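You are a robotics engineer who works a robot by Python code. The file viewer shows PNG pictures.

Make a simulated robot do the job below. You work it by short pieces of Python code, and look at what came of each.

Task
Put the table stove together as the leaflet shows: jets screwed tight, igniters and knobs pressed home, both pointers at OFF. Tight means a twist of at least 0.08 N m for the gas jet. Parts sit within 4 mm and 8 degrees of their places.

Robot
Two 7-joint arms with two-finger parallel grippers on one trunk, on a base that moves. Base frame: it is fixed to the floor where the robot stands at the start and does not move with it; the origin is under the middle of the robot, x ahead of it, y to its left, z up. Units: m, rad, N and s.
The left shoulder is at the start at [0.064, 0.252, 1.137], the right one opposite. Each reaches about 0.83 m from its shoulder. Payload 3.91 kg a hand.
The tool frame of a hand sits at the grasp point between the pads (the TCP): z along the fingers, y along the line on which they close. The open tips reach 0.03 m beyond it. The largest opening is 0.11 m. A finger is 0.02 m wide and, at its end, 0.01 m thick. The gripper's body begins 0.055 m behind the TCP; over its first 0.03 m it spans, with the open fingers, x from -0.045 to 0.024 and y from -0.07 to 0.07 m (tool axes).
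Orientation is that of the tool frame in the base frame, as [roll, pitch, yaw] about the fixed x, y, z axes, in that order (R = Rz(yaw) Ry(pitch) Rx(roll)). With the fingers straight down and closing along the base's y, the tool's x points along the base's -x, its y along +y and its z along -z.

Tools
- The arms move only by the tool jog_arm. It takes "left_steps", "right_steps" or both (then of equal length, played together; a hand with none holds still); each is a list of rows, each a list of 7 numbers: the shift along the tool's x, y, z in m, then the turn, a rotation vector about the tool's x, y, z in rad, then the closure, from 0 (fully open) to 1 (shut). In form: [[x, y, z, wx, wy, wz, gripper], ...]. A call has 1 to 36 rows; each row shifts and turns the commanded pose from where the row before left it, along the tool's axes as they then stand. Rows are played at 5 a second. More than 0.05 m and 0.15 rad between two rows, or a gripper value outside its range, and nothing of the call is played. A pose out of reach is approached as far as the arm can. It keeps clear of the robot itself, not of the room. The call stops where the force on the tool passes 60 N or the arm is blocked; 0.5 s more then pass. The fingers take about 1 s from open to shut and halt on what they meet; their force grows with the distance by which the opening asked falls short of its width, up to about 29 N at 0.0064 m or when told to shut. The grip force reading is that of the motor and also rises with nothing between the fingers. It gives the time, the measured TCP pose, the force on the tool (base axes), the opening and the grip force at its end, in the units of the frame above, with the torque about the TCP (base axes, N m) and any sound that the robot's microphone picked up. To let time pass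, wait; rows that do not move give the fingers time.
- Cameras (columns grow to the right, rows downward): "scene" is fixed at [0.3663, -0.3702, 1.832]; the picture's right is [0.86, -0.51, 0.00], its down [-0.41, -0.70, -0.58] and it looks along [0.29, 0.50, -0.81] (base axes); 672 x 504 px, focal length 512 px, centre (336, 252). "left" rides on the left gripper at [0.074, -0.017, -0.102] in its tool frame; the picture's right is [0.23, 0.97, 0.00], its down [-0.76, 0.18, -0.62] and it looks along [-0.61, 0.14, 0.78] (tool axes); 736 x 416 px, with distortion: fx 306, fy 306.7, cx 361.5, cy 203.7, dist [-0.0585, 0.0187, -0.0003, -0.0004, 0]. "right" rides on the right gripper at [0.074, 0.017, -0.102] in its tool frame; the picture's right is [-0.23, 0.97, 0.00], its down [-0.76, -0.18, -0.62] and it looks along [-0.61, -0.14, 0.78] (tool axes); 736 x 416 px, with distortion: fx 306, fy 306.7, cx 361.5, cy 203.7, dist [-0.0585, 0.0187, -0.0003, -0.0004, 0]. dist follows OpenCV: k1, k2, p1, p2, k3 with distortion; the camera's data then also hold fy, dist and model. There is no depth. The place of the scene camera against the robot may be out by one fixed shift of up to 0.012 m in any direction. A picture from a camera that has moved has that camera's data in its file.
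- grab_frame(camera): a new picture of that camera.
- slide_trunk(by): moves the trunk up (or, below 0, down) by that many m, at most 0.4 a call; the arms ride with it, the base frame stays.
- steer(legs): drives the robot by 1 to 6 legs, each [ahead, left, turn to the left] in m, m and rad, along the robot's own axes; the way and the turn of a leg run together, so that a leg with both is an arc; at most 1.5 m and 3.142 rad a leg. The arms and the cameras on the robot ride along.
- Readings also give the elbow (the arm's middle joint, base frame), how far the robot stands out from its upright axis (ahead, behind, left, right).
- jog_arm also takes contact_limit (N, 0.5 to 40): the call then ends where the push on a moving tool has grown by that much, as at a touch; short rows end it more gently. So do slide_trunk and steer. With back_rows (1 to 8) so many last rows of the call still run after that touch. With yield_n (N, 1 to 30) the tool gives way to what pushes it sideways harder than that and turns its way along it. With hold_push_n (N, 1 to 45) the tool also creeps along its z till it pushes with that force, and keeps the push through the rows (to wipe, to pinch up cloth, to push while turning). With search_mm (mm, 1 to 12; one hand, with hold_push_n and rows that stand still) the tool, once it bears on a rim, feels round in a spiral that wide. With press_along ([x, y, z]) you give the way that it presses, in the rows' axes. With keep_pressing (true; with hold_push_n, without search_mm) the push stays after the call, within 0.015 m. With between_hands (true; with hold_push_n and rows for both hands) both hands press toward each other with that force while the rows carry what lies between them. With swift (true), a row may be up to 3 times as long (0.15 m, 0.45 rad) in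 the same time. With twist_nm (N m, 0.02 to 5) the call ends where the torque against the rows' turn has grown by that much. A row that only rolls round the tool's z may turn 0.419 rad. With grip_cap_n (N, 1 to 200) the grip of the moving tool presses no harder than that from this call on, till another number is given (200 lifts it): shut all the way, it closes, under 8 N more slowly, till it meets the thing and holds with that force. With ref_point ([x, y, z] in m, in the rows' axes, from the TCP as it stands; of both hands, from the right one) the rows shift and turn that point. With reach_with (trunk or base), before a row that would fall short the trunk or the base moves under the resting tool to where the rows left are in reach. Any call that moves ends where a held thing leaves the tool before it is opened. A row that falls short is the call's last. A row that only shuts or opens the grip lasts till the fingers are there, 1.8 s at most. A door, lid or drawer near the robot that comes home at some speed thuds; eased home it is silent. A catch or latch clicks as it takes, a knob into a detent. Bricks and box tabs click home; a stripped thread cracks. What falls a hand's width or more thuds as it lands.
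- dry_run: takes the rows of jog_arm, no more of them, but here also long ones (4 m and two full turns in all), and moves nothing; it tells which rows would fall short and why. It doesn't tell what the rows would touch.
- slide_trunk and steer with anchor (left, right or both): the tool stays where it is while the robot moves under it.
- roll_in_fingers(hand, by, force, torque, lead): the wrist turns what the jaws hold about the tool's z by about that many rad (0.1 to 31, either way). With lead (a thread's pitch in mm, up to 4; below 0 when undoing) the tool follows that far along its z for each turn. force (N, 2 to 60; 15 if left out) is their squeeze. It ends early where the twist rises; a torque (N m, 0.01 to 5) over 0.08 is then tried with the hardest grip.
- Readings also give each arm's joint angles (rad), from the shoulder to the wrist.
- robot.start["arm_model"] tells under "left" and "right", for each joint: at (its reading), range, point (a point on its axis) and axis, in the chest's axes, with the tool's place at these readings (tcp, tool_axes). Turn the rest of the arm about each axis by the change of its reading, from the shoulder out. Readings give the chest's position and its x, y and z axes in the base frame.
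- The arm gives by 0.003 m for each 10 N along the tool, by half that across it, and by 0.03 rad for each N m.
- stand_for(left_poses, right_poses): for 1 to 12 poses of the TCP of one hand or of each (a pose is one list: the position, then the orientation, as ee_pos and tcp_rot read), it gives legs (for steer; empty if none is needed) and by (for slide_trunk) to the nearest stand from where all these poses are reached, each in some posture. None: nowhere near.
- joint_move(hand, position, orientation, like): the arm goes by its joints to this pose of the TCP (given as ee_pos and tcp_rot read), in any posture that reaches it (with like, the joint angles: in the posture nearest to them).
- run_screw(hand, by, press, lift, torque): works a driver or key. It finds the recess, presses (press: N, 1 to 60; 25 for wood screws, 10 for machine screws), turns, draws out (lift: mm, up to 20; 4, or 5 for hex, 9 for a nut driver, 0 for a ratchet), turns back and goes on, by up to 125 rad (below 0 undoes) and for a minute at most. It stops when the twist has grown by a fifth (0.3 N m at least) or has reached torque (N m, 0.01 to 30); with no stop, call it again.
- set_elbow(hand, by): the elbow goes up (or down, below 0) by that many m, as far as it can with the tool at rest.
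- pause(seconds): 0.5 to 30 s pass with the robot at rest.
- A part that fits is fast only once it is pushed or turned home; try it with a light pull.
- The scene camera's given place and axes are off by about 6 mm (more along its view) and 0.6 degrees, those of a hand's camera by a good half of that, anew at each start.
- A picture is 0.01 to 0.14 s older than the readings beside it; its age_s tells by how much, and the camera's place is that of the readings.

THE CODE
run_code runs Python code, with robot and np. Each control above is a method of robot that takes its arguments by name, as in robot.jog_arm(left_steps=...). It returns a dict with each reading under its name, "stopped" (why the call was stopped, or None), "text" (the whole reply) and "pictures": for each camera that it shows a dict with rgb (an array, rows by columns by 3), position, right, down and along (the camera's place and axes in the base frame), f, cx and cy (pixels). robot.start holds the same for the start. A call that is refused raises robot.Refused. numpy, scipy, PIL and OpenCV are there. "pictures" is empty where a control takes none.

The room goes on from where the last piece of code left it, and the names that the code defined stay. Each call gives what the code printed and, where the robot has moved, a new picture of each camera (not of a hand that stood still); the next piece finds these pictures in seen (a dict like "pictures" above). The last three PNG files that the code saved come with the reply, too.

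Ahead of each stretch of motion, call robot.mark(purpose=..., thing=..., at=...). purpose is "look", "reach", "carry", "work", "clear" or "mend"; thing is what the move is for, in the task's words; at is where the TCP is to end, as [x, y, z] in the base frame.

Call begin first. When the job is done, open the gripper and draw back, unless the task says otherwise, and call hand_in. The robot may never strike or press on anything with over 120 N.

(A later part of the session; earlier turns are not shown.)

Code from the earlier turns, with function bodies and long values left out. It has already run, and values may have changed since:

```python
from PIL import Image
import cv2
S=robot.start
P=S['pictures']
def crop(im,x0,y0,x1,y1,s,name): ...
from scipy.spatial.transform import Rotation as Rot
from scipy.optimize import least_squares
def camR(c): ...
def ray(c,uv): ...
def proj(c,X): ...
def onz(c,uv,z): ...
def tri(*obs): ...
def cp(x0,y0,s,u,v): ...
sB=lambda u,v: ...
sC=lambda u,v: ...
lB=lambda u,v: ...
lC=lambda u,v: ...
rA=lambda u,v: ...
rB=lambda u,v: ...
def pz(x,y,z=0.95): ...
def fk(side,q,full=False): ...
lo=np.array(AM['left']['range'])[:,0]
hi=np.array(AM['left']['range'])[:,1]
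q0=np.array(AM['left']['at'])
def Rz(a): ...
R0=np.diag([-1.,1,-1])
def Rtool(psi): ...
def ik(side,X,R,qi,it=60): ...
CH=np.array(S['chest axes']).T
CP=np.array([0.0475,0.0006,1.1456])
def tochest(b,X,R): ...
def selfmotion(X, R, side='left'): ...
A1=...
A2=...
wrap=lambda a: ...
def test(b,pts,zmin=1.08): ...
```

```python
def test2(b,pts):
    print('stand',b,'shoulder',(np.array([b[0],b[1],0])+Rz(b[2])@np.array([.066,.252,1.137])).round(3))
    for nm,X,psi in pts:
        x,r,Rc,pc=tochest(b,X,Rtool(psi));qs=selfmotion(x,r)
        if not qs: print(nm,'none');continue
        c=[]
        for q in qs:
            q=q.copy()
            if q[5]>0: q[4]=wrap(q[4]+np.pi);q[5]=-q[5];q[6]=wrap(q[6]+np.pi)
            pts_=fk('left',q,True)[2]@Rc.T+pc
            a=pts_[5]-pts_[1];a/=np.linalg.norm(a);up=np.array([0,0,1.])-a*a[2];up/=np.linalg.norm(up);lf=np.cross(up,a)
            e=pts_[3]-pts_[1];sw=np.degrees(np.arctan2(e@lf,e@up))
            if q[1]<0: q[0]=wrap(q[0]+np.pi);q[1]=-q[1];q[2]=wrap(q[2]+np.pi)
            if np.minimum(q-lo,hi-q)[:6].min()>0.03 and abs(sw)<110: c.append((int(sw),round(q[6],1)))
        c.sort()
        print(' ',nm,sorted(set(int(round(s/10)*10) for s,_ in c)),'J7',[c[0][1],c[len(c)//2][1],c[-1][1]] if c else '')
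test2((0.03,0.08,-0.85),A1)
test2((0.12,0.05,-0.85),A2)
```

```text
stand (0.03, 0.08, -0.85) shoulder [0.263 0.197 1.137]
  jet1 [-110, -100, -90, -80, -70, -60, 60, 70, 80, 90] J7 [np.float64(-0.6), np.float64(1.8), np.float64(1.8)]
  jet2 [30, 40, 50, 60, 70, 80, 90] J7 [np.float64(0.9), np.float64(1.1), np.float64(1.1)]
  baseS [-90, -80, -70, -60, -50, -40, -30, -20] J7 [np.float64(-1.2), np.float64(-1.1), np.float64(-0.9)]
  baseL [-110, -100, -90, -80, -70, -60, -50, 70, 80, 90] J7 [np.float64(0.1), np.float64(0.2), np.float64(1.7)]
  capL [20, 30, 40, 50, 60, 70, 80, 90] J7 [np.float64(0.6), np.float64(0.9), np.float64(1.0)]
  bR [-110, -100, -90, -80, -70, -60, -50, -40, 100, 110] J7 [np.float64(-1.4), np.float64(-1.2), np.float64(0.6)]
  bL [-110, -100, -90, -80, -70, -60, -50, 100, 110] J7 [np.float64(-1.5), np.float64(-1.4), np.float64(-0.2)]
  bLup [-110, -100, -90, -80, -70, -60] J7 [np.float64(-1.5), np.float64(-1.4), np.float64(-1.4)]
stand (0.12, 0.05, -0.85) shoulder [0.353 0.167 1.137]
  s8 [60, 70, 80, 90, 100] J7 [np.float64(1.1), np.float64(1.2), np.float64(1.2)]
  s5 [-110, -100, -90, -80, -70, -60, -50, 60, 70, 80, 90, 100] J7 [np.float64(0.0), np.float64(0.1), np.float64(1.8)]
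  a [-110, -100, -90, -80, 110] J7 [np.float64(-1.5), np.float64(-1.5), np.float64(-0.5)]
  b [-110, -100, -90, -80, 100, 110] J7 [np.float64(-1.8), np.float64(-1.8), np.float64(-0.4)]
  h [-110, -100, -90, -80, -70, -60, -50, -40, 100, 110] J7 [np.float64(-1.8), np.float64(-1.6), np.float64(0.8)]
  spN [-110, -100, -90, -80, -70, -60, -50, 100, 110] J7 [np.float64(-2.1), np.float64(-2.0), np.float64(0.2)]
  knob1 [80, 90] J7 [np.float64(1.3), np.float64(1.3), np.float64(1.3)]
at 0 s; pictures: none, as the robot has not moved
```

```python
def feas(b,X,psi):
    x,r,Rc,pc=tochest(b,X,Rtool(psi));qs=selfmotion(x,r)
    c={'hi':[], 'lo':[]}
    for q in qs:
        q=q.copy()
        if q[5]>0: q[4]=wrap(q[4]+np.pi);q[5]=-q[5];q[6]=wrap(q[6]+np.pi)
        pts_=fk('left',q,True)[2]@Rc.T+pc
        a=pts_[5]-pts_[1];a/=np.linalg.norm(a);up=np.array([0,0,1.])-a*a[2];up/=np.linalg.norm(up);lf=np.cross(up,a)
        e=pts_[3]-pts_[1];sw=np.degrees(np.arctan2(e@lf,e@up))
        q2=q.copy();q2[0]=wrap(q[0]+np.pi);q2[1]=wrap(np.pi-q[1]);q2[2]=wrap(q[2]+np.pi)
        for u in (q,q2):
            if np.minimum(u-lo,hi-u)[:6].min()>0.03 and abs(sw)<110: c['hi' if u[1]>np.pi/2 else 'lo'].append(sw)
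    return {k:sorted(set(int(round(s/10)*10) for s in v)) for k,v in c.items()}
q2=q0.copy();q2[0]+=np.pi;q2[1]=np.pi-q2[1];q2[2]+=np.pi;print(fk('left',q2)[0],fk('left',q0)[0])
def test3(b,pts):
    print('stand',b,'shoulder',(np.array([b[0],b[1],0])+Rz(b[2])@np.array([.066,.252,1.137])).round(3))
    for nm,X,psi in pts: print('  ',nm,feas(b,X,psi))
test3((0.03,0.08,-0.85),A1)
test3((0.12,0.05,-0.85),A2)
```

```text
[0.3139 0.2831 0.2603] [0.3139 0.2831 0.2603]
stand (0.03, 0.08, -0.85) shoulder [0.263 0.197 1.137]
   jet1 {'hi': [60, 70, 80, 90], 'lo': [70, 80, 90, 100, 110]}
   jet2 {'hi': [30, 40, 50, 60, 70, 80, 90], 'lo': [-110, -100, -90, -80, -70, -60, -50, -40, -30, 50, 60, 70, 80, 90, 100, 110]}
   baseS {'hi': [20, 30, 40, 50, 60, 70, 80], 'lo': [-60, -50, -40, -30]}
   baseL {'hi': [70, 80, 90], 'lo': [40, 50, 60, 70, 80, 90, 100, 110]}
   capL {'hi': [20, 30, 40, 50, 60, 70, 80, 90], 'lo': [-110, -100, -90, -80, -70, -60, -50, -40, -30, 50, 60, 70, 80, 90, 100, 110]}
   bR {'hi': [20, 30, 40, 50, 60, 70, 80, 90, 100, 110], 'lo': [-110, -100, -90, -80, -70, -60, -50, -40, 100, 110]}
   bL {'hi': [-90, -80, -70, -60, -50, -40, -30, -20, 20, 30, 40, 50, 60, 70, 80, 90, 100, 110], 'lo': [-110, -100, -90, -80, -70, -60, -50, 100, 110]}
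   bLup {'hi': [-110, -100, -90, -80, -70, -60, -50, -40, -30, -20, 20, 30, 40, 50, 60, 70, 80, 90, 100, 110], 'lo': [-110, -100, -90, -80, -70, -60]}
stand (0.12, 0.05, -0.85) shoulder [0.353 0.167 1.137]
   s8 {'hi': [60, 70, 80, 90, 100], 'lo': [-110, -100, -90, -80, -70, -60, -50, -40, 50, 60, 70, 80, 90, 100, 110]}
   s5 {'hi': [60, 70, 80, 90, 100], 'lo': [40, 50, 60, 70, 80, 90, 100, 110]}
   a {'hi': [-110, -100, -90, -80, -70, -60, -50, -40, -30, -20, 20, 30, 40, 50, 60, 70, 80, 90, 100, 110], 'lo': [-110, -100, -90, -80, 110]}
   b {'hi': [-100, -90, -80, -70, -60, -50, -40, -30, -20, 20], 'lo': [-110, -100, -90, -80, 100, 110]}
   h {'hi': [80, 90, 100, 110], 'lo': [-110, -100, -90, -80, -70, -60, -50, -40, 100, 110]}
   spN {'hi': [-90, -80, -70, -60, -50, -40], 'lo': [-110, -100, -90, -80, -70, -60, -50, 100, 110]}
   knob1 {'hi': [80, 90], 'lo': [-110, -100, -90, -80, -70, -60, -50, -40, -30, -20, 90, 100, 110]}
at 0 s; pictures: none, as the robot has not moved
```

```python
import pickle
LOG=[]
def keep(r,tag=''):
    global last
    if 'left_ee_pos' in r: last=r
    return r
def arc(dx,dy,th):
    if abs(th)<1e-6: return [dx,dy,0]
    A=np.array([[np.sin(th),-(1-np.cos(th))],[1-np.cos(th),np.sin(th)]])/th
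    a,l=np.linalg.solve(A,[dx,dy]);return [float(a),float(l),th]
leg=arc(0.032,0.08,-0.85);print(leg)
robot.mark(purpose='reach',thing='gas jet',at=[0.535,-0.066,1.237])
r=keep(robot.steer(legs=[leg]));print(r['text'])
```

```text
[-0.003950273387178243, 0.08872431653205436, -0.85]
time_s: 2.4
left_ee_pos: [0.5379, -0.0621, 1.2362]
left_tcp_rot: [3.14, -0.001, 2.3]
left_ft_force: [0.3, 0.2, -0.4]
left_ft_torque: [0.02, -0.01, 0.01]
left_gripper_width: 0.11
left_grasp_force: 0.1
left_joint angles: [0.068, 2.447, 0.796, 1.649, 2.374, -1.665, 0.644]
left_elbow: [0.494, 0.2398, 1.3728]
right_ee_pos: [0.1754, -0.1811, 1.1677]
right_tcp_rot: [-3.141, 0.0, 2.3]
right_ft_force: [0.1, 0.5, 0.0]
right_ft_torque: [-0.01, 0.01, -0.02]
right_gripper_width: 0.1097
right_grasp_force: 0.1
right_joint angles: [2.225, 0.29, -0.967, 2.11, -1.037, 2.009, -1.143]
right_elbow: [0.0458, -0.4202, 1.2137]
trunk travel left (down, up): [-0.4, 0.114]
robot x, y, heading: [0.0314, 0.0819, -0.843]
stands out: [0.496, 0.291, 0.53, 0.395]
chest position: [0.0625, 0.0456, 1.1459]
chest axes: [[0.594, -0.6662, -0.451], [0.7464, 0.6655, -0.0001], [0.3002, -0.3365, 0.8925]]
at 2 s; pictures: scene, right, left
```

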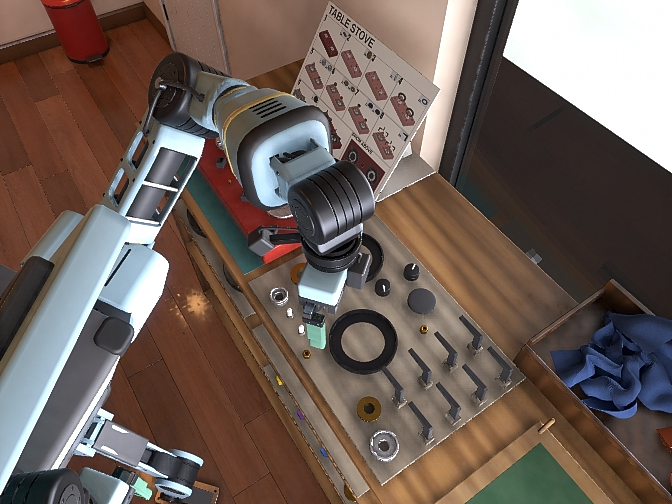

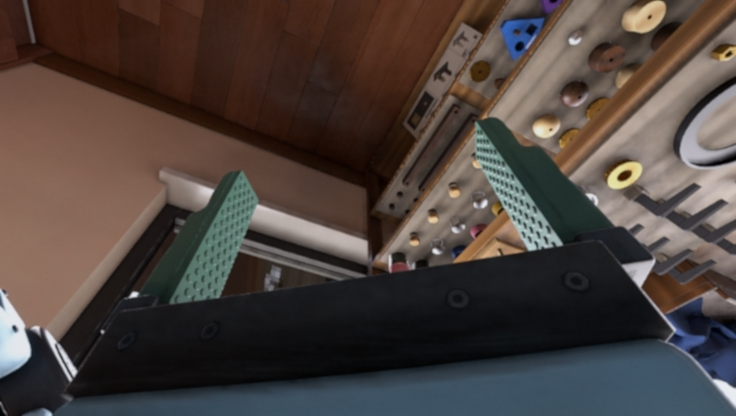

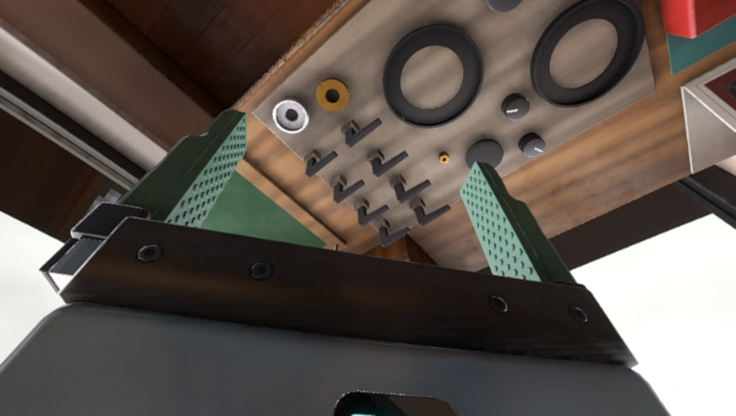

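```python
def pose(r,side='left'):
    return np.array(r[side+'_ee_pos'],float),Rot.from_euler('xyz',r[side+'_tcp_rot']).as_matrix()
def psi_of(R): return float(np.arctan2(-R[1,0],-R[0,0]))
V={}
def store(tag,pics,r):
    V[tag]={k:dict(v) for k,v in pics.items()}
    V[tag]['pose']=pose(r);V[tag]['w']=r['left_gripper_width']
    return V[tag]
store('start',P,S);store('st1',seen,last)
G=[0.0]
def g_of(w): return float(np.clip(1-w/0.11,0,1))
def plan(wps,start=None,vmax=0.042,wmax=0.13,blend=0.04,acc=2.0,nmin=2):
    """wps: (pos, psi or R or None, grip or None); flowing rows through them"""
    p0,Rs=start if start is not None else pose(last)
    ps0=psi_of(Rs)
    K=[np.r_[p0,ps0,G[0]]]
    for p,ps,g in wps:
        K.append(np.r_[p,K[-1][3] if ps is None else ps,K[-1][4] if g is None else g])
    K=np.array(K);pts=[K[0]]
    for i in range(1,len(K)-1):
        a,b,c=K[i-1],K[i],K[i+1]
        fa=min(0.5,blend/max(np.linalg.norm((a-b)[:3]),1e-6));fc=min(0.5,blend/max(np.linalg.norm((c-b)[:3]),1e-6))
        A=b+(a-b)*fa;C=b+(c-b)*fc
        for t in np.linspace(0,1,12): pts.append((1-t)**2*A+2*t*(1-t)*b+t*t*C)
    pts.append(K[-1]);pts=np.array(pts)
    d=np.diff(pts,axis=0);s=np.r_[0,np.cumsum(np.maximum(np.maximum(np.linalg.norm(d[:,:3],axis=1)/vmax,np.abs(d[:,3])/wmax),1e-6))]
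    n=max(nmin,int(np.ceil(s[-1])))
    while True:
        k=np.arange(n);v=np.minimum(1,np.minimum((k+0.7)/acc,(n-k-0.45)/(acc+0.7)))
        if v.sum()>=s[-1]:break
        n+=1
    ss=np.cumsum(v)/v.sum()*s[-1]
    Q=np.stack([np.interp(ss,s,pts[:,j]) for j in range(5)],1)
    tilt=Rot.from_matrix(Rs@Rtool(ps0).T).as_rotvec()
    rows=[];pp,Rp=p0,Rs
    for i,q in enumerate(Q):
        Rn=Rot.from_rotvec(tilt*max(0,1-(i+1)/max(1,0.7*n))).as_matrix()@Rtool(q[3])
        rows.append([*map(float,Rp.T@(q[:3]-pp)),*map(float,Rot.from_matrix(Rp.T@Rn).as_rotvec()),float(np.clip(q[4],0,1))]);pp,Rp=q[:3],Rn
    return rows
def brief(r):
    p,R=pose(r);t=Rot.from_matrix(R@Rtool(psi_of(R)).T).as_rotvec()
    print('t',r.get('time_s'),'p',p,'psi %.3f'%psi_of(R),'tilt',t[:2].round(3),'F',r['left_ft_force'],'T',r['left_ft_torque'],'w',r['left_gripper_width'],'gf',r['left_grasp_force'],'stop:',r['stopped'])
    std=('time_s','left_','right_','trunk travel','robot x','stands out','chest ')
    ex=[l for l in r['text'].split('\n') if not l.startswith(std)]
    if ex: print('   ',ex)
def jog(rows,**kw):
    r=keep(robot.jog_arm(left_steps=rows,**kw));G[0]=rows[-1][6];brief(r);return r
def go(wps,check=True,jk={},**kw):
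    rows=plan(wps,**kw)
    assert len(rows)<=36,len(rows)
    if check:
        d=robot.dry_run(left_steps=rows)
        if 'short' in d['text'] and 'no row' not in d['text'].lower() and 'none' not in d['text'].lower():
            print('DRY:',d['text']);raise RuntimeError('dry run')
    return jog(rows,**jk)
rows=plan([((0.526,0.016,1.02),-0.2,g_of(0.045))])
print(len(rows));d=robot.dry_run(left_steps=rows);print(d)
```

```text
8
{'stopped': None, 'text': 'every row is in reach', 'every row is in reach': '', 'pictures': {}}
at 2 s; pictures: scene
```

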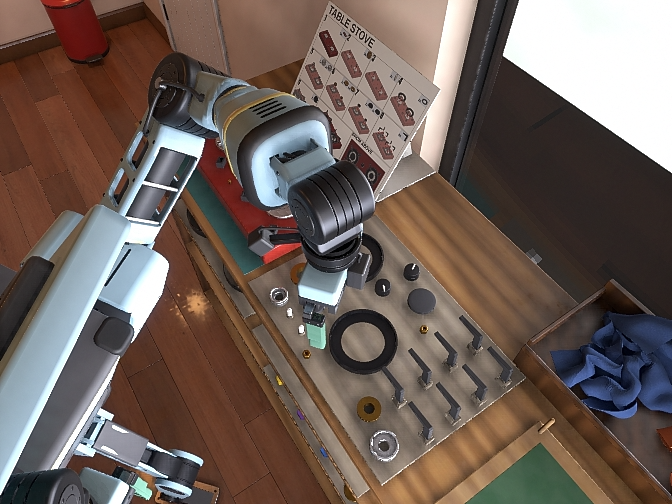

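```python
def go(wps,check=True,jk={},**kw):
    rows=plan(wps,**kw)
    assert len(rows)<=36,len(rows)
    if check:
        d=robot.dry_run(left_steps=rows)
        if 'every row is in reach' not in d['text']:
            print('DRY:',d['text']);raise RuntimeError('dry run')
    return jog(rows,**jk)
def top(c,cx,cy,z,half=0.03,n=480,grid=0.01,marks=()):
    """top view: picture up = +x, picture left = +y"""
    t=(np.arange(n)-(n-1)/2)*(2*half/n)
    Xg=np.stack([cx-t[:,None]+0*t[None,:],cy-t[None,:]+0*t[:,None],np.full((n,n),z)],-1)
    uv=proj(c,Xg).astype(np.float32)
    im=cv2.remap(c['rgb'],uv[...,0],uv[...,1],cv2.INTER_CUBIC)
    if grid:
        k=int(half/grid)
        for i in range(-k,k+1):
            a=int(round((n-1)/2+i*grid/(2*half/n)))
            L=14 if i==0 else 7
            cv2.line(im,(a,0),(a,L),(0,255,255),1);cv2.line(im,(0,a),(L,a),(0,255,255),1)
            cv2.line(im,(a,n-1),(a,n-1-L),(0,255,255),1);cv2.line(im,(n-1,a),(n-1-L,a),(0,255,255),1)
    for m in marks:
        cv2.drawMarker(im,(int(round((n-1)/2-(m[1]-cy)/(2*half/n))),int(round((n-1)/2-(m[0]-cx)/(2*half/n)))),(0,255,0),cv2.MARKER_CROSS,12,1)
    return im
def save(ims,name,cols=None):
    if isinstance(ims,list):
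        cols=cols or len(ims);ims=ims+[np.zeros_like(ims[0])]*(-len(ims)%cols)
        ims=np.vstack([np.hstack(ims[i:i+cols]) for i in range(0,len(ims),cols)])
    Image.fromarray(ims).save(name)
save([top(V['start']['left'],.526,.016,.919,.02),top(V['st1']['scene'],.526,.016,.919,.02),top(V['st1']['left'],.753,-.054,.919,.02),top(V['st1']['scene'],.753,-.054,.919,.02)],'a.png',2)
crop(V['st1']['left']['rgb'],260,60,570,260,4,'b.png')
```

```text
at 2 s; pictures: a.png, b.png
```

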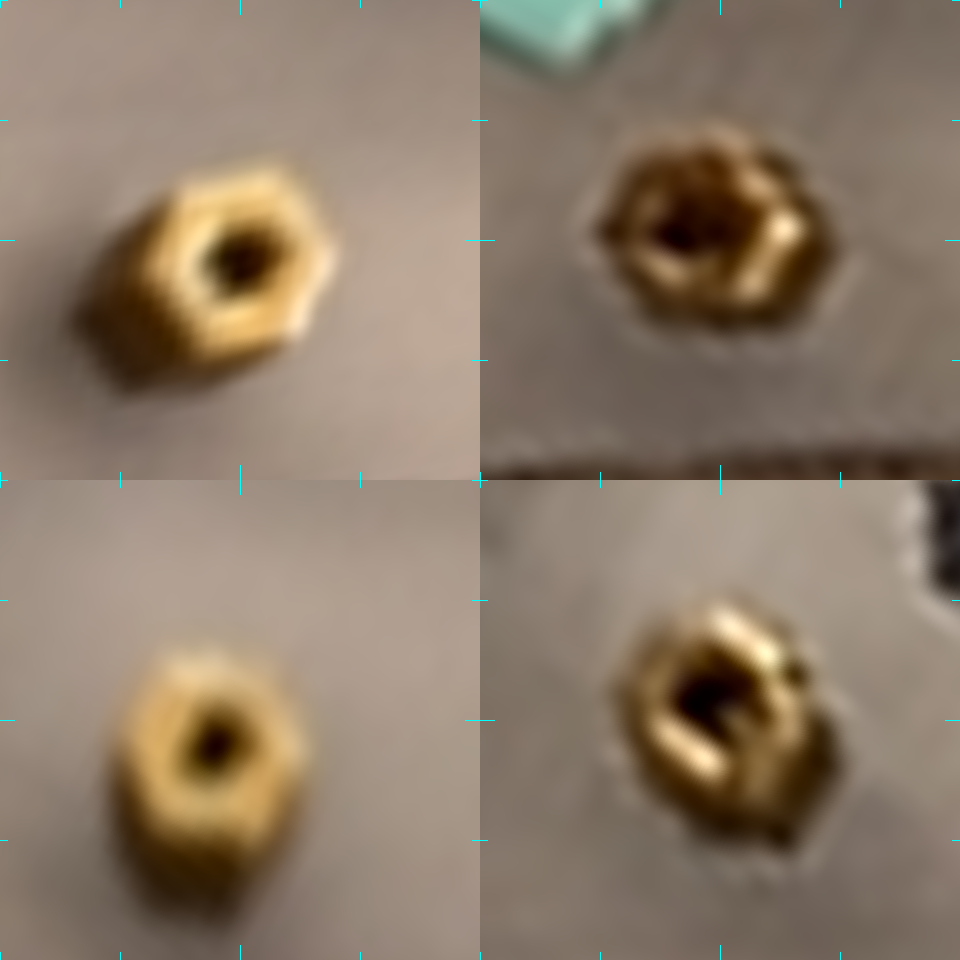

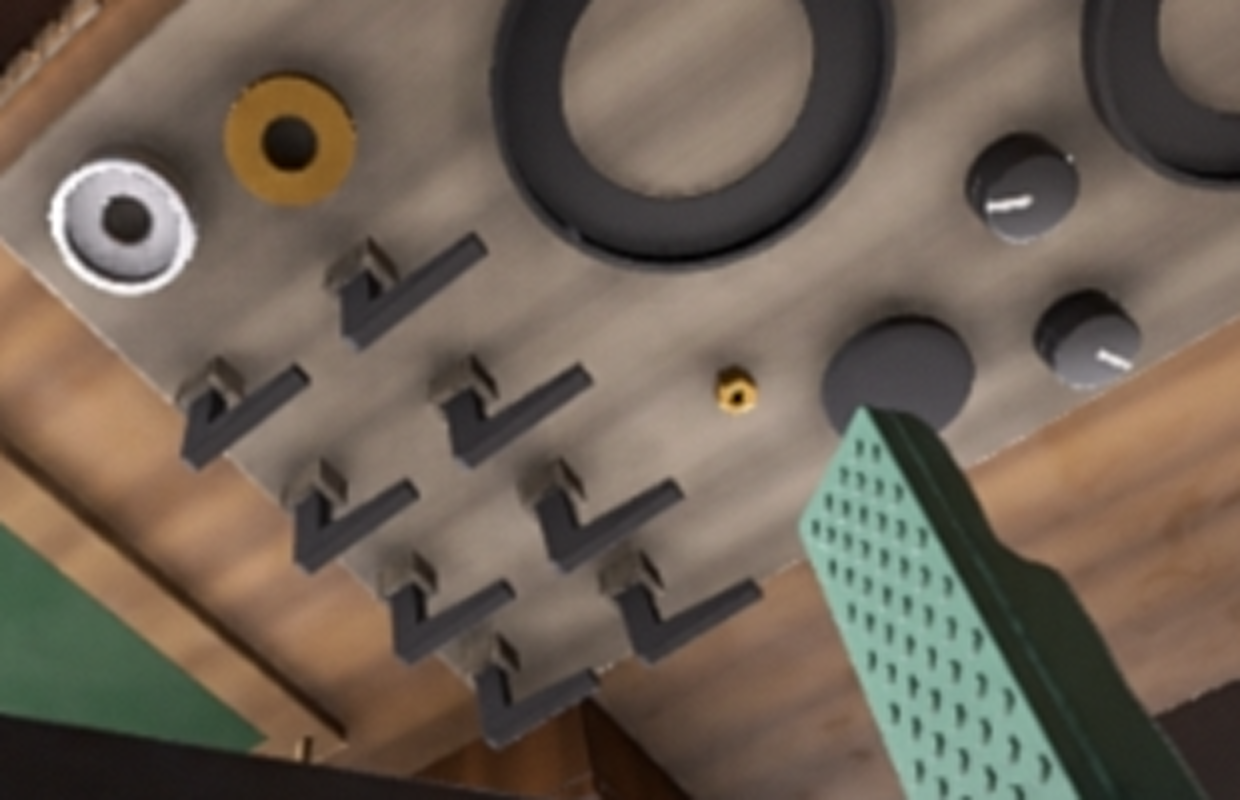

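```python
robot.mark(purpose='reach',thing='gas jet',at=[0.526,0.015,1.01])
r=go([((0.526,0.015,1.01),-0.35,g_of(0.04))])
print(r['left_joint angles'],r['left_elbow'],r['pictures'].keys())
def camtool(r,c):
    p,R=pose(r);return R.T@(c['position']-p),Rot.from_matrix(R.T@camR(c).T).as_rotvec()
print(camtool(S,P['left']))
for k in ['st1']: 
    p,R=V[k]['pose'];c=V[k]['left'];print(R.T@(c['position']-p),Rot.from_matrix(R.T@camR(c).T).as_rotvec())
if 'left' in r['pictures']: print(camtool(r,r['pictures']['left']))
```

```text
t 4.7 p [0.5259 0.0151 1.0106] psi -0.351 tilt [-0.003  0.001] F [0.6, -0.1, -0.9] T [-0.02, 0.01, 0.0] w 0.0401 gf 0.1 stop: None
    ["left joints allow a turn about the tool's z of: [4.363, -1.92]"]
[0.017, 2.098, 0.469, 2.26, 1.923, -1.246, 1.363] [0.5374, 0.3116, 1.2873] dict_keys([])
(array([ 0.0727, -0.0176, -0.1   ]), array([-0.5653, -0.4513,  1.2877]))
[ 0.0726 -0.0162 -0.1015] [-0.5654 -0.4492  1.2892]
at 5 s; pictures: scene, left
```

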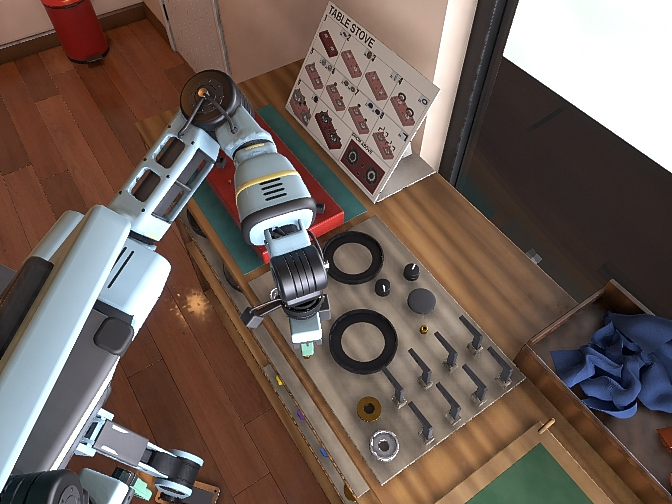

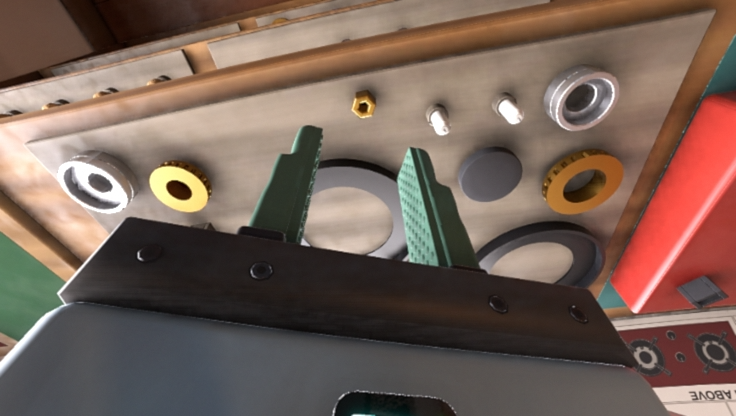

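```python
store('j1h',seen,last)
print(camtool(last,seen['left']),seen['left']['position'])
for i in range(3):
    f=robot.grab_frame(camera='left');print(f['pictures']['left']['position'],f['pictures']['left']['along'],f['pictures']['left']['age_s'])
im=seen['left']['rgb']
crop(im,280,70,540,200,5,'a.png')
crop(im,450,0,736,230,5,'b.png')
crop(im,10,120,250,240,5,'c.png')
```

```text
(array([ 0.0735, -0.0177, -0.101 ]), array([-0.5681, -0.4526,  1.2858])) [0.4509 0.0241 1.1117]
[0.4509 0.0241 1.1117] [ 0.6191 -0.0791 -0.7813] 0.036
[0.4509 0.0241 1.1117] [ 0.6191 -0.0791 -0.7813] 0.036
[0.4509 0.0241 1.1117] [ 0.6191 -0.0791 -0.7813] 0.036
at 5 s; pictures: a.png, b.png, c.png
```

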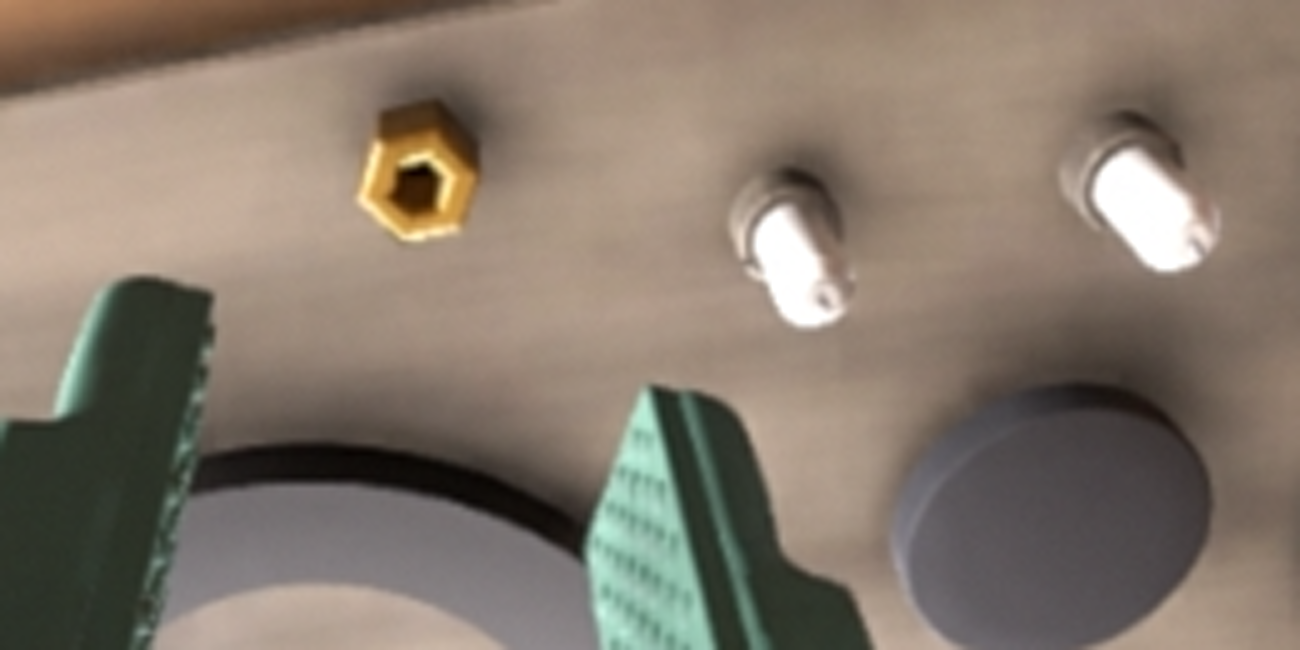

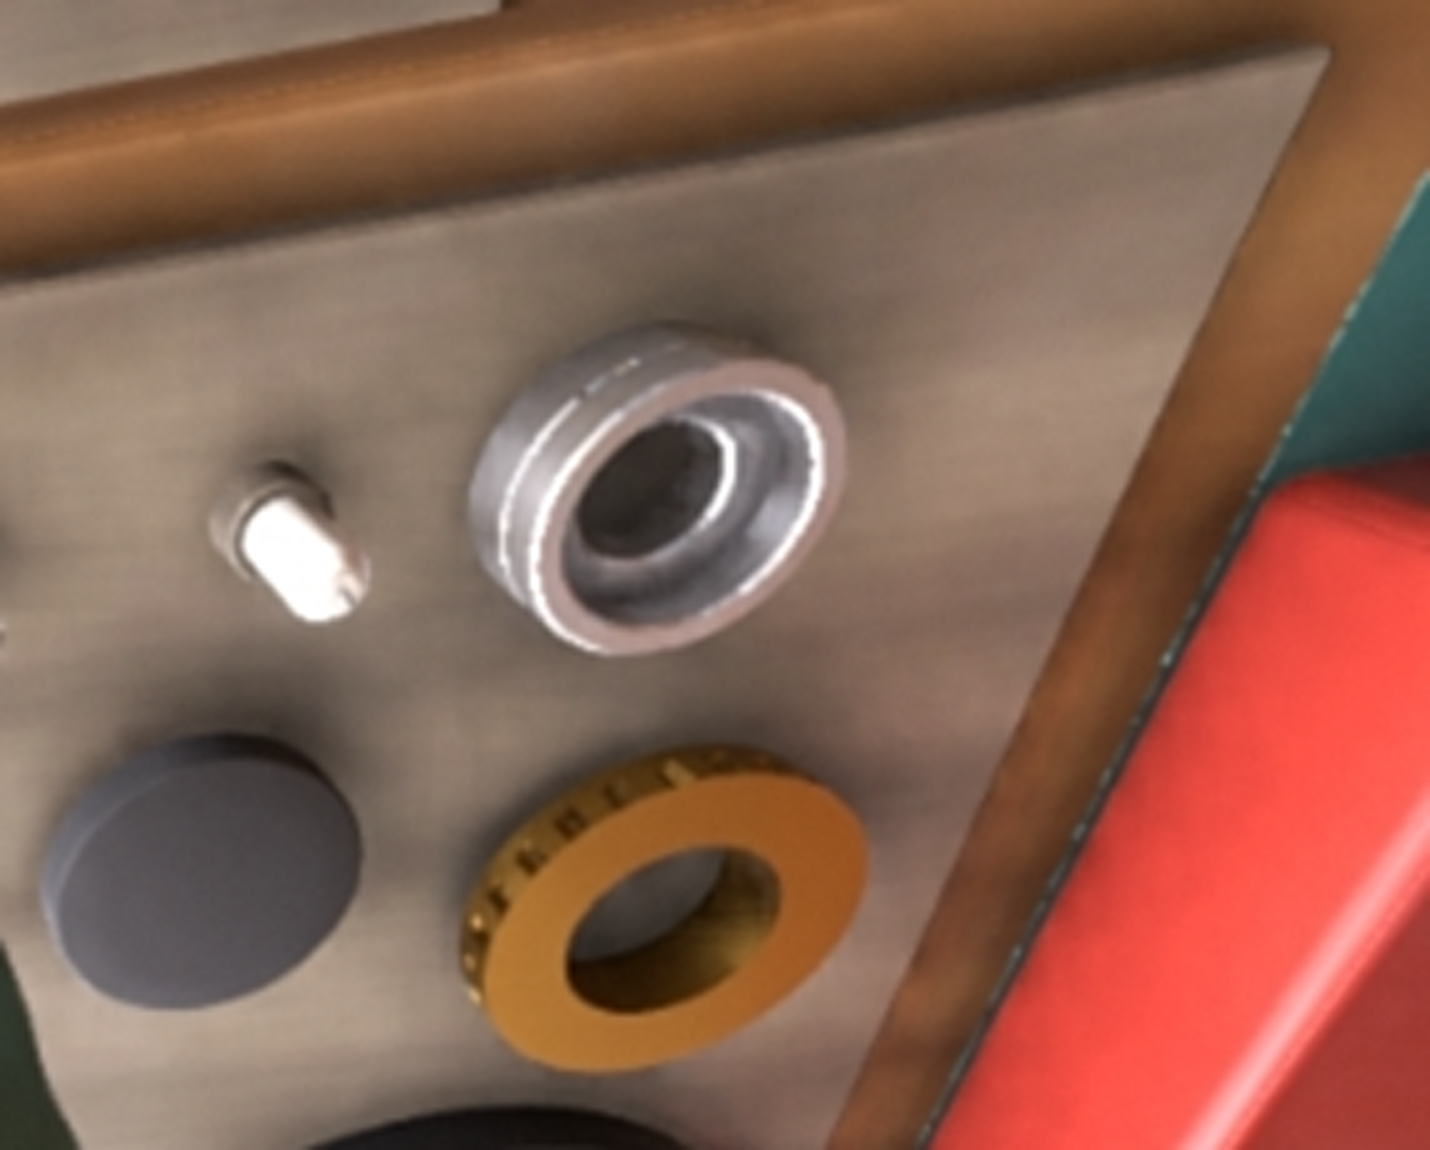

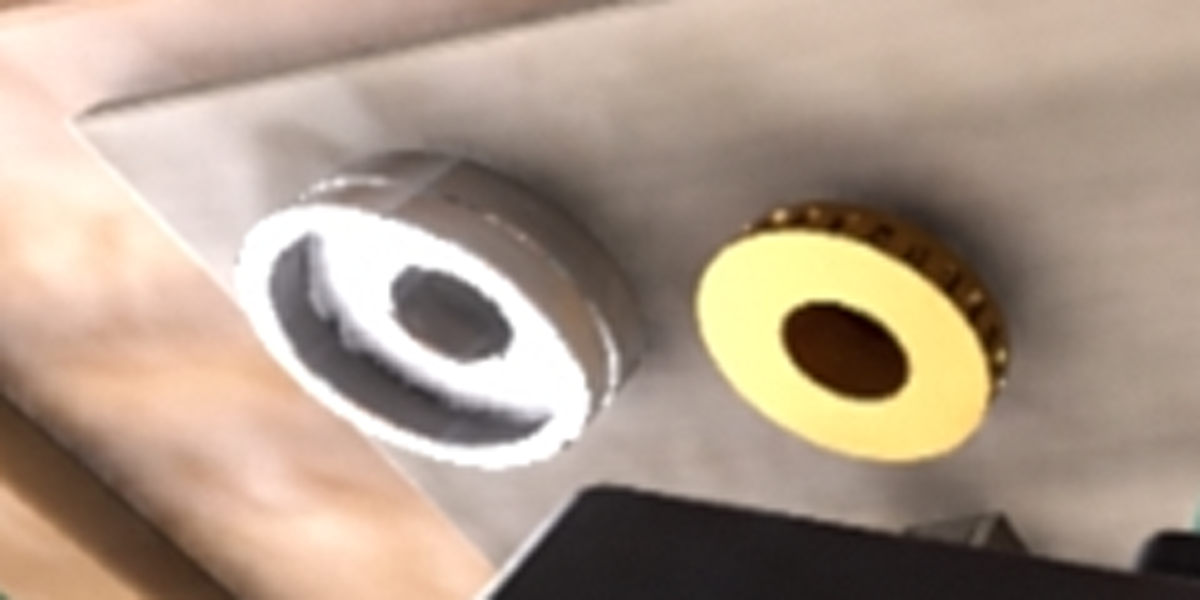

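```python
from scipy.ndimage import map_coordinates,gaussian_filter1d
def samp(c,X,im=None):
    uv=proj(c,X);im=c['rgb'] if im is None else im
    sh=uv.shape[:-1];m=uv.reshape(-1,1,2).astype(np.float32) if uv.ndim!=3 else uv.astype(np.float32)
    return cv2.remap(im.astype(np.float32),m[...,0],m[...,1],cv2.INTER_CUBIC).reshape(*sh,3)
def fitcirc(c,cx,cy,z,r,s=0.003,arcs=None,fixr=False,its=3,n=72,ret=False):
    th=np.linspace(0,2*np.pi,n,endpoint=False)
    if arcs is not None: th=np.concatenate([np.radians(np.linspace(a,b,max(4,int((b-a)/360*n)))) for a,b in arcs])
    for it in range(its):
        t=np.linspace(-s,s,61)
        X=np.stack([cx+(r+t[None])*np.cos(th)[:,None],cy+(r+t[None])*np.sin(th)[:,None],np.full((len(th),61),z)],-1)
        I=np.sqrt(np.clip(samp(c,X),0,None))
        g=np.linalg.norm(gaussian_filter1d(I,max(1.0,0.00025/(t[1]-t[0])),axis=1,order=1),axis=2)
        k=np.argmax(g,1);ok=(k>2)&(k<58);E=X[np.arange(len(th)),k][ok][:,:2]
        f=lambda p:np.hypot(E[:,0]-p[0],E[:,1]-p[1])-(r if fixr else p[2])
        so=least_squares(f,[cx,cy,r],loss='cauchy',f_scale=0.0003);cx,cy=so.x[:2]
        if not fixr:r=so.x[2]
        s=max(0.0012,s*0.6)
    e=f(so.x)
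    return np.array([cx,cy,z]),float(r),float(np.median(np.abs(e))),float(np.mean(np.abs(e)<0.0005)*ok.mean())
def drawc(im,cx,cy,half,C,r,col=(0,255,0)):
    n=im.shape[0];k=n/(2*half)
    for a in np.linspace(0,2*np.pi,36,endpoint=False):
        cv2.circle(im,(int(round((n-1)/2-(C[1]+r*np.sin(a)-cy)*k)),int(round((n-1)/2-(C[0]+r*np.cos(a)-cx)*k))),1,col,-1)
    return im
feat={'crownL':(.605,.179,.923),'crownS':(.571,-.136,.922),'capS':(.593,.107,.92),'baseS':(.536,.157,.926),'baseL':(.56,-.202,.926)}
ims=[]
for k,(x,y,z) in feat.items():
    for c in [V['j1h']['left'],V['start']['left'],V['st1']['left'],V['start']['scene']]:
        ims.append(top(c,x,y,z,.04,300))
save(ims,'a.png',4)
```

```text
at 5 s; pictures: a.png
```

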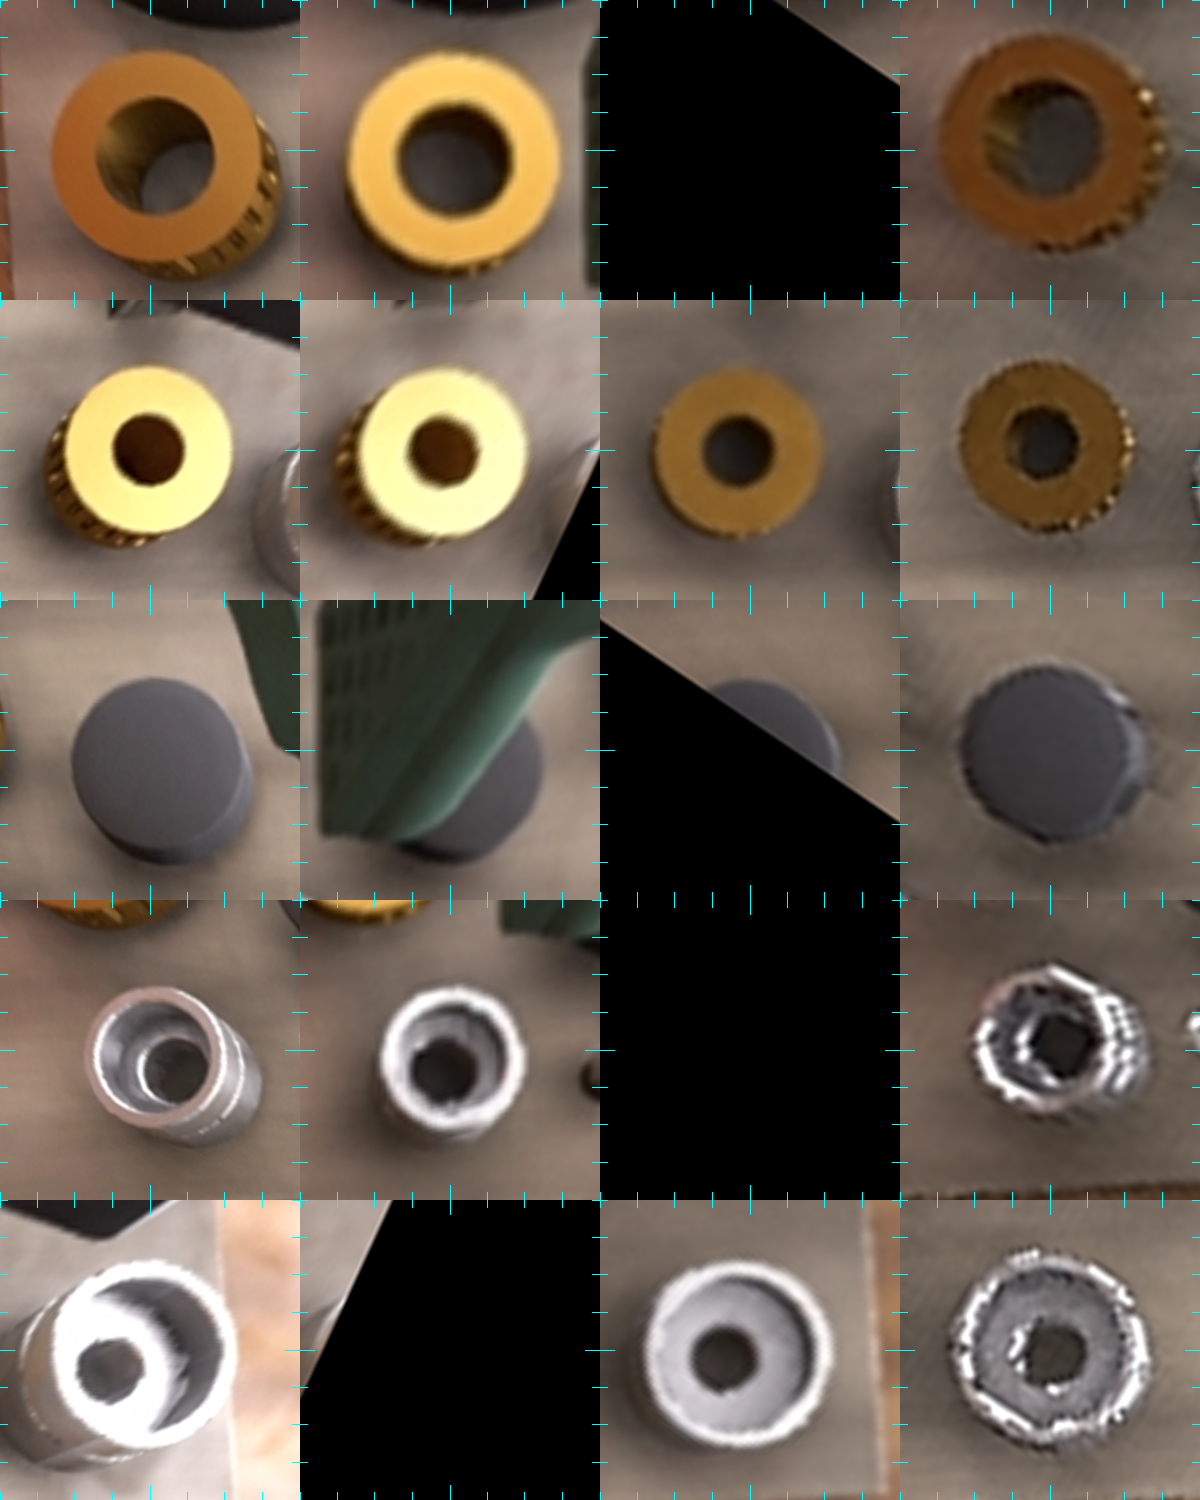

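```python
OBS=[]  # (feature, view, cam, uv, sigma)
def addobs(f,v,cn,uv,sg=0.4):
    global OBS
    OBS=[o for o in OBS if (o[0],o[1],o[2])!=(f,v,cn)]+[(f,v,cn,np.array(uv,float),sg)]
def addcirc(f,v,cn,x,y,z,r,sg=0.35,cam=None,**kw):
    c=cam or V[v][cn];C,rr,e,fr=fitcirc(c,x,y,z,r,**kw)
    print(f,v,cn,C,'r %.4f e %.5f frac %.2f'%(rr,e,fr))
    if fr>0.4: addobs(f,v,cn,proj(c,C),sg)
    return C,rr
addcirc('crownL','j1h','left',.6035,.1775,.923,.0157);addcirc('crownL','start','left',.6025,.178,.923,.0157);addcirc('crownL','start','scene',.6075,.181,.923,.0157)
addcirc('crownS','j1h','left',.571,-.136,.922,.0095);addcirc('crownS','start','left',.5705,-.134,.922,.0095);addcirc('crownS','st1','left',.5705,-.133,.922,.0095);addcirc('crownS','start','scene',.573,-.134,.922,.0095)
addcirc('crownS','start','right',*onz(*rA(347,310),.922),.0095);addcirc('crownS','st1','right',*onz(V['st1']['right'],(624,175),.922),.0095)
addcirc('baseS','j1h','left',.534,.1555,.926,.019,s=.002);addcirc('baseS','start','left',.5335,.156,.926,.019,s=.002)
addcirc('baseL','j1h','left',.559,-.2,.926,.025,s=.002);addcirc('baseL','st1','left',.559,-.199,.926,.025,s=.002)
addcirc('jet1','j1h','left',*onz(V['j1h']['left'],cp(280,70,5,417,187),.919),.0028,s=.0012)
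addcirc('jet1','start','left',*onz(*lB(597,158),.919),.0028,s=.0012)
addobs('jet1','start','right',rA(715,152)[1],.5);addobs('jet1','start','scene',proj(V['start']['scene'],[.527,.018,.919]),.6)
for v,cn,uv in [('start','left',lB(583,425)[1]),('st1','left',(432,76)),('start','scene',sC(472,509)[1])]: addcirc('ringB',v,cn,*onz(V[v][cn],uv,.908),.042,s=.005)
for v,cn,uv in [('start','left',lB(1048,688)[1]),('st1','left',(583,52)),('start','scene',sC(431,174)[1])]: addcirc('ringA',v,cn,*onz(V[v][cn],uv,.908),.042,s=.005)
addobs('trayNL','j1h','left',cp(450,0,5,1329,47),.6);addobs('trayNL','start','left',lB(1250,195)[1],.6);addobs('trayNL','start','scene',sC(12,270)[1],.7)
addobs('trayNR','j1h','left',cp(10,120,5,72,122),.6);addobs('trayNR','start','right',rA(47,243)[1],.6);addobs('trayNR','start','scene',sC(550,1082)[1],.7)
addobs('trayFL','start','left',lB(1206,888)[1],.6);addobs('trayFL','start','scene',sC(525,2)[1],.7)
addcirc('seatR','start','left',*onz(*lC(298,495),.953),.018,s=.004);addcirc('seatR','start','scene',*onz(*sB(513,540),.953),.018,s=.004);addcirc('seatR','start','right',*onz(*rB(521,561),.953),.018,s=.004)
ims=[]
for v,(x0,y0) in [('j1h',(290,115)),('j1h',(380,135)),('st1',(205,100)),('st1',(445,150))]:
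    ims.append(cv2.resize(V[v]['left']['rgb'][y0:y0+70,x0:x0+60],None,fx=8,fy=8,interpolation=cv2.INTER_CUBIC))
save(ims,'a.png',2)
```

```text
crownL j1h left [0.6031 0.1775 0.923 ] r 0.0156 e 0.00010 frac 0.96
crownL start left [0.6017 0.1782 0.923 ] r 0.0148 e 0.00028 frac 0.82
crownL start scene [0.6077 0.1805 0.923 ] r 0.0156 e 0.00029 frac 0.74
crownS j1h left [ 0.5709 -0.1356  0.922 ] r 0.0092 e 0.00019 frac 0.89
crownS start left [ 0.5703 -0.1343  0.922 ] r 0.0089 e 0.00024 frac 0.85
crownS st1 left [ 0.5704 -0.1328  0.922 ] r 0.0092 e 0.00021 frac 0.94
crownS start scene [ 0.5727 -0.1337  0.922 ] r 0.0096 e 0.00022 frac 0.83
crownS start right [ 0.5754 -0.1394  0.922 ] r 0.0074 e 0.00028 frac 0.74
crownS st1 right [ 0.5739 -0.1372  0.922 ] r 0.0085 e 0.00027 frac 0.82
baseS j1h left [0.5341 0.1555 0.926 ] r 0.0190 e 0.00008 frac 0.97
baseS start left [0.5335 0.1562 0.926 ] r 0.0192 e 0.00020 frac 0.85
baseL j1h left [ 0.5589 -0.2006  0.926 ] r 0.0249 e 0.00024 frac 0.90
baseL st1 left [ 0.5588 -0.1989  0.926 ] r 0.0249 e 0.00023 frac 0.82
jet1 j1h left [0.5248 0.0149 0.919 ] r 0.0031 e 0.00016 frac 0.93
jet1 start left [0.5244 0.0158 0.919 ] r 0.0021 e 0.00010 frac 0.83
ringB start left [ 0.6327 -0.0135  0.908 ] r 0.0420 e 0.00024 frac 0.82
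ringB st1 left [ 0.6334 -0.0113  0.908 ] r 0.0428 e 0.00017 frac 0.93
ringB start scene [ 0.637  -0.0114  0.908 ] r 0.0435 e 0.00021 frac 0.79
ringA start left [0.7199 0.1666 0.908 ] r 0.0431 e 0.00027 frac 0.72
ringA st1 left [0.7203 0.1705 0.908 ] r 0.0429 e 0.00013 frac 0.96
ringA start scene [0.7247 0.1706 0.908 ] r 0.0434 e 0.00025 frac 0.85
seatR start left [0.6437 0.3471 0.953 ] r 0.0176 e 0.00032 frac 0.65
seatR start scene [0.6492 0.3544 0.953 ] r 0.0178 e 0.00036 frac 0.68
seatR start right [0.654  0.3552 0.953 ] r 0.0197 e 0.00033 frac 0.68
at 5 s; pictures: a.png
```

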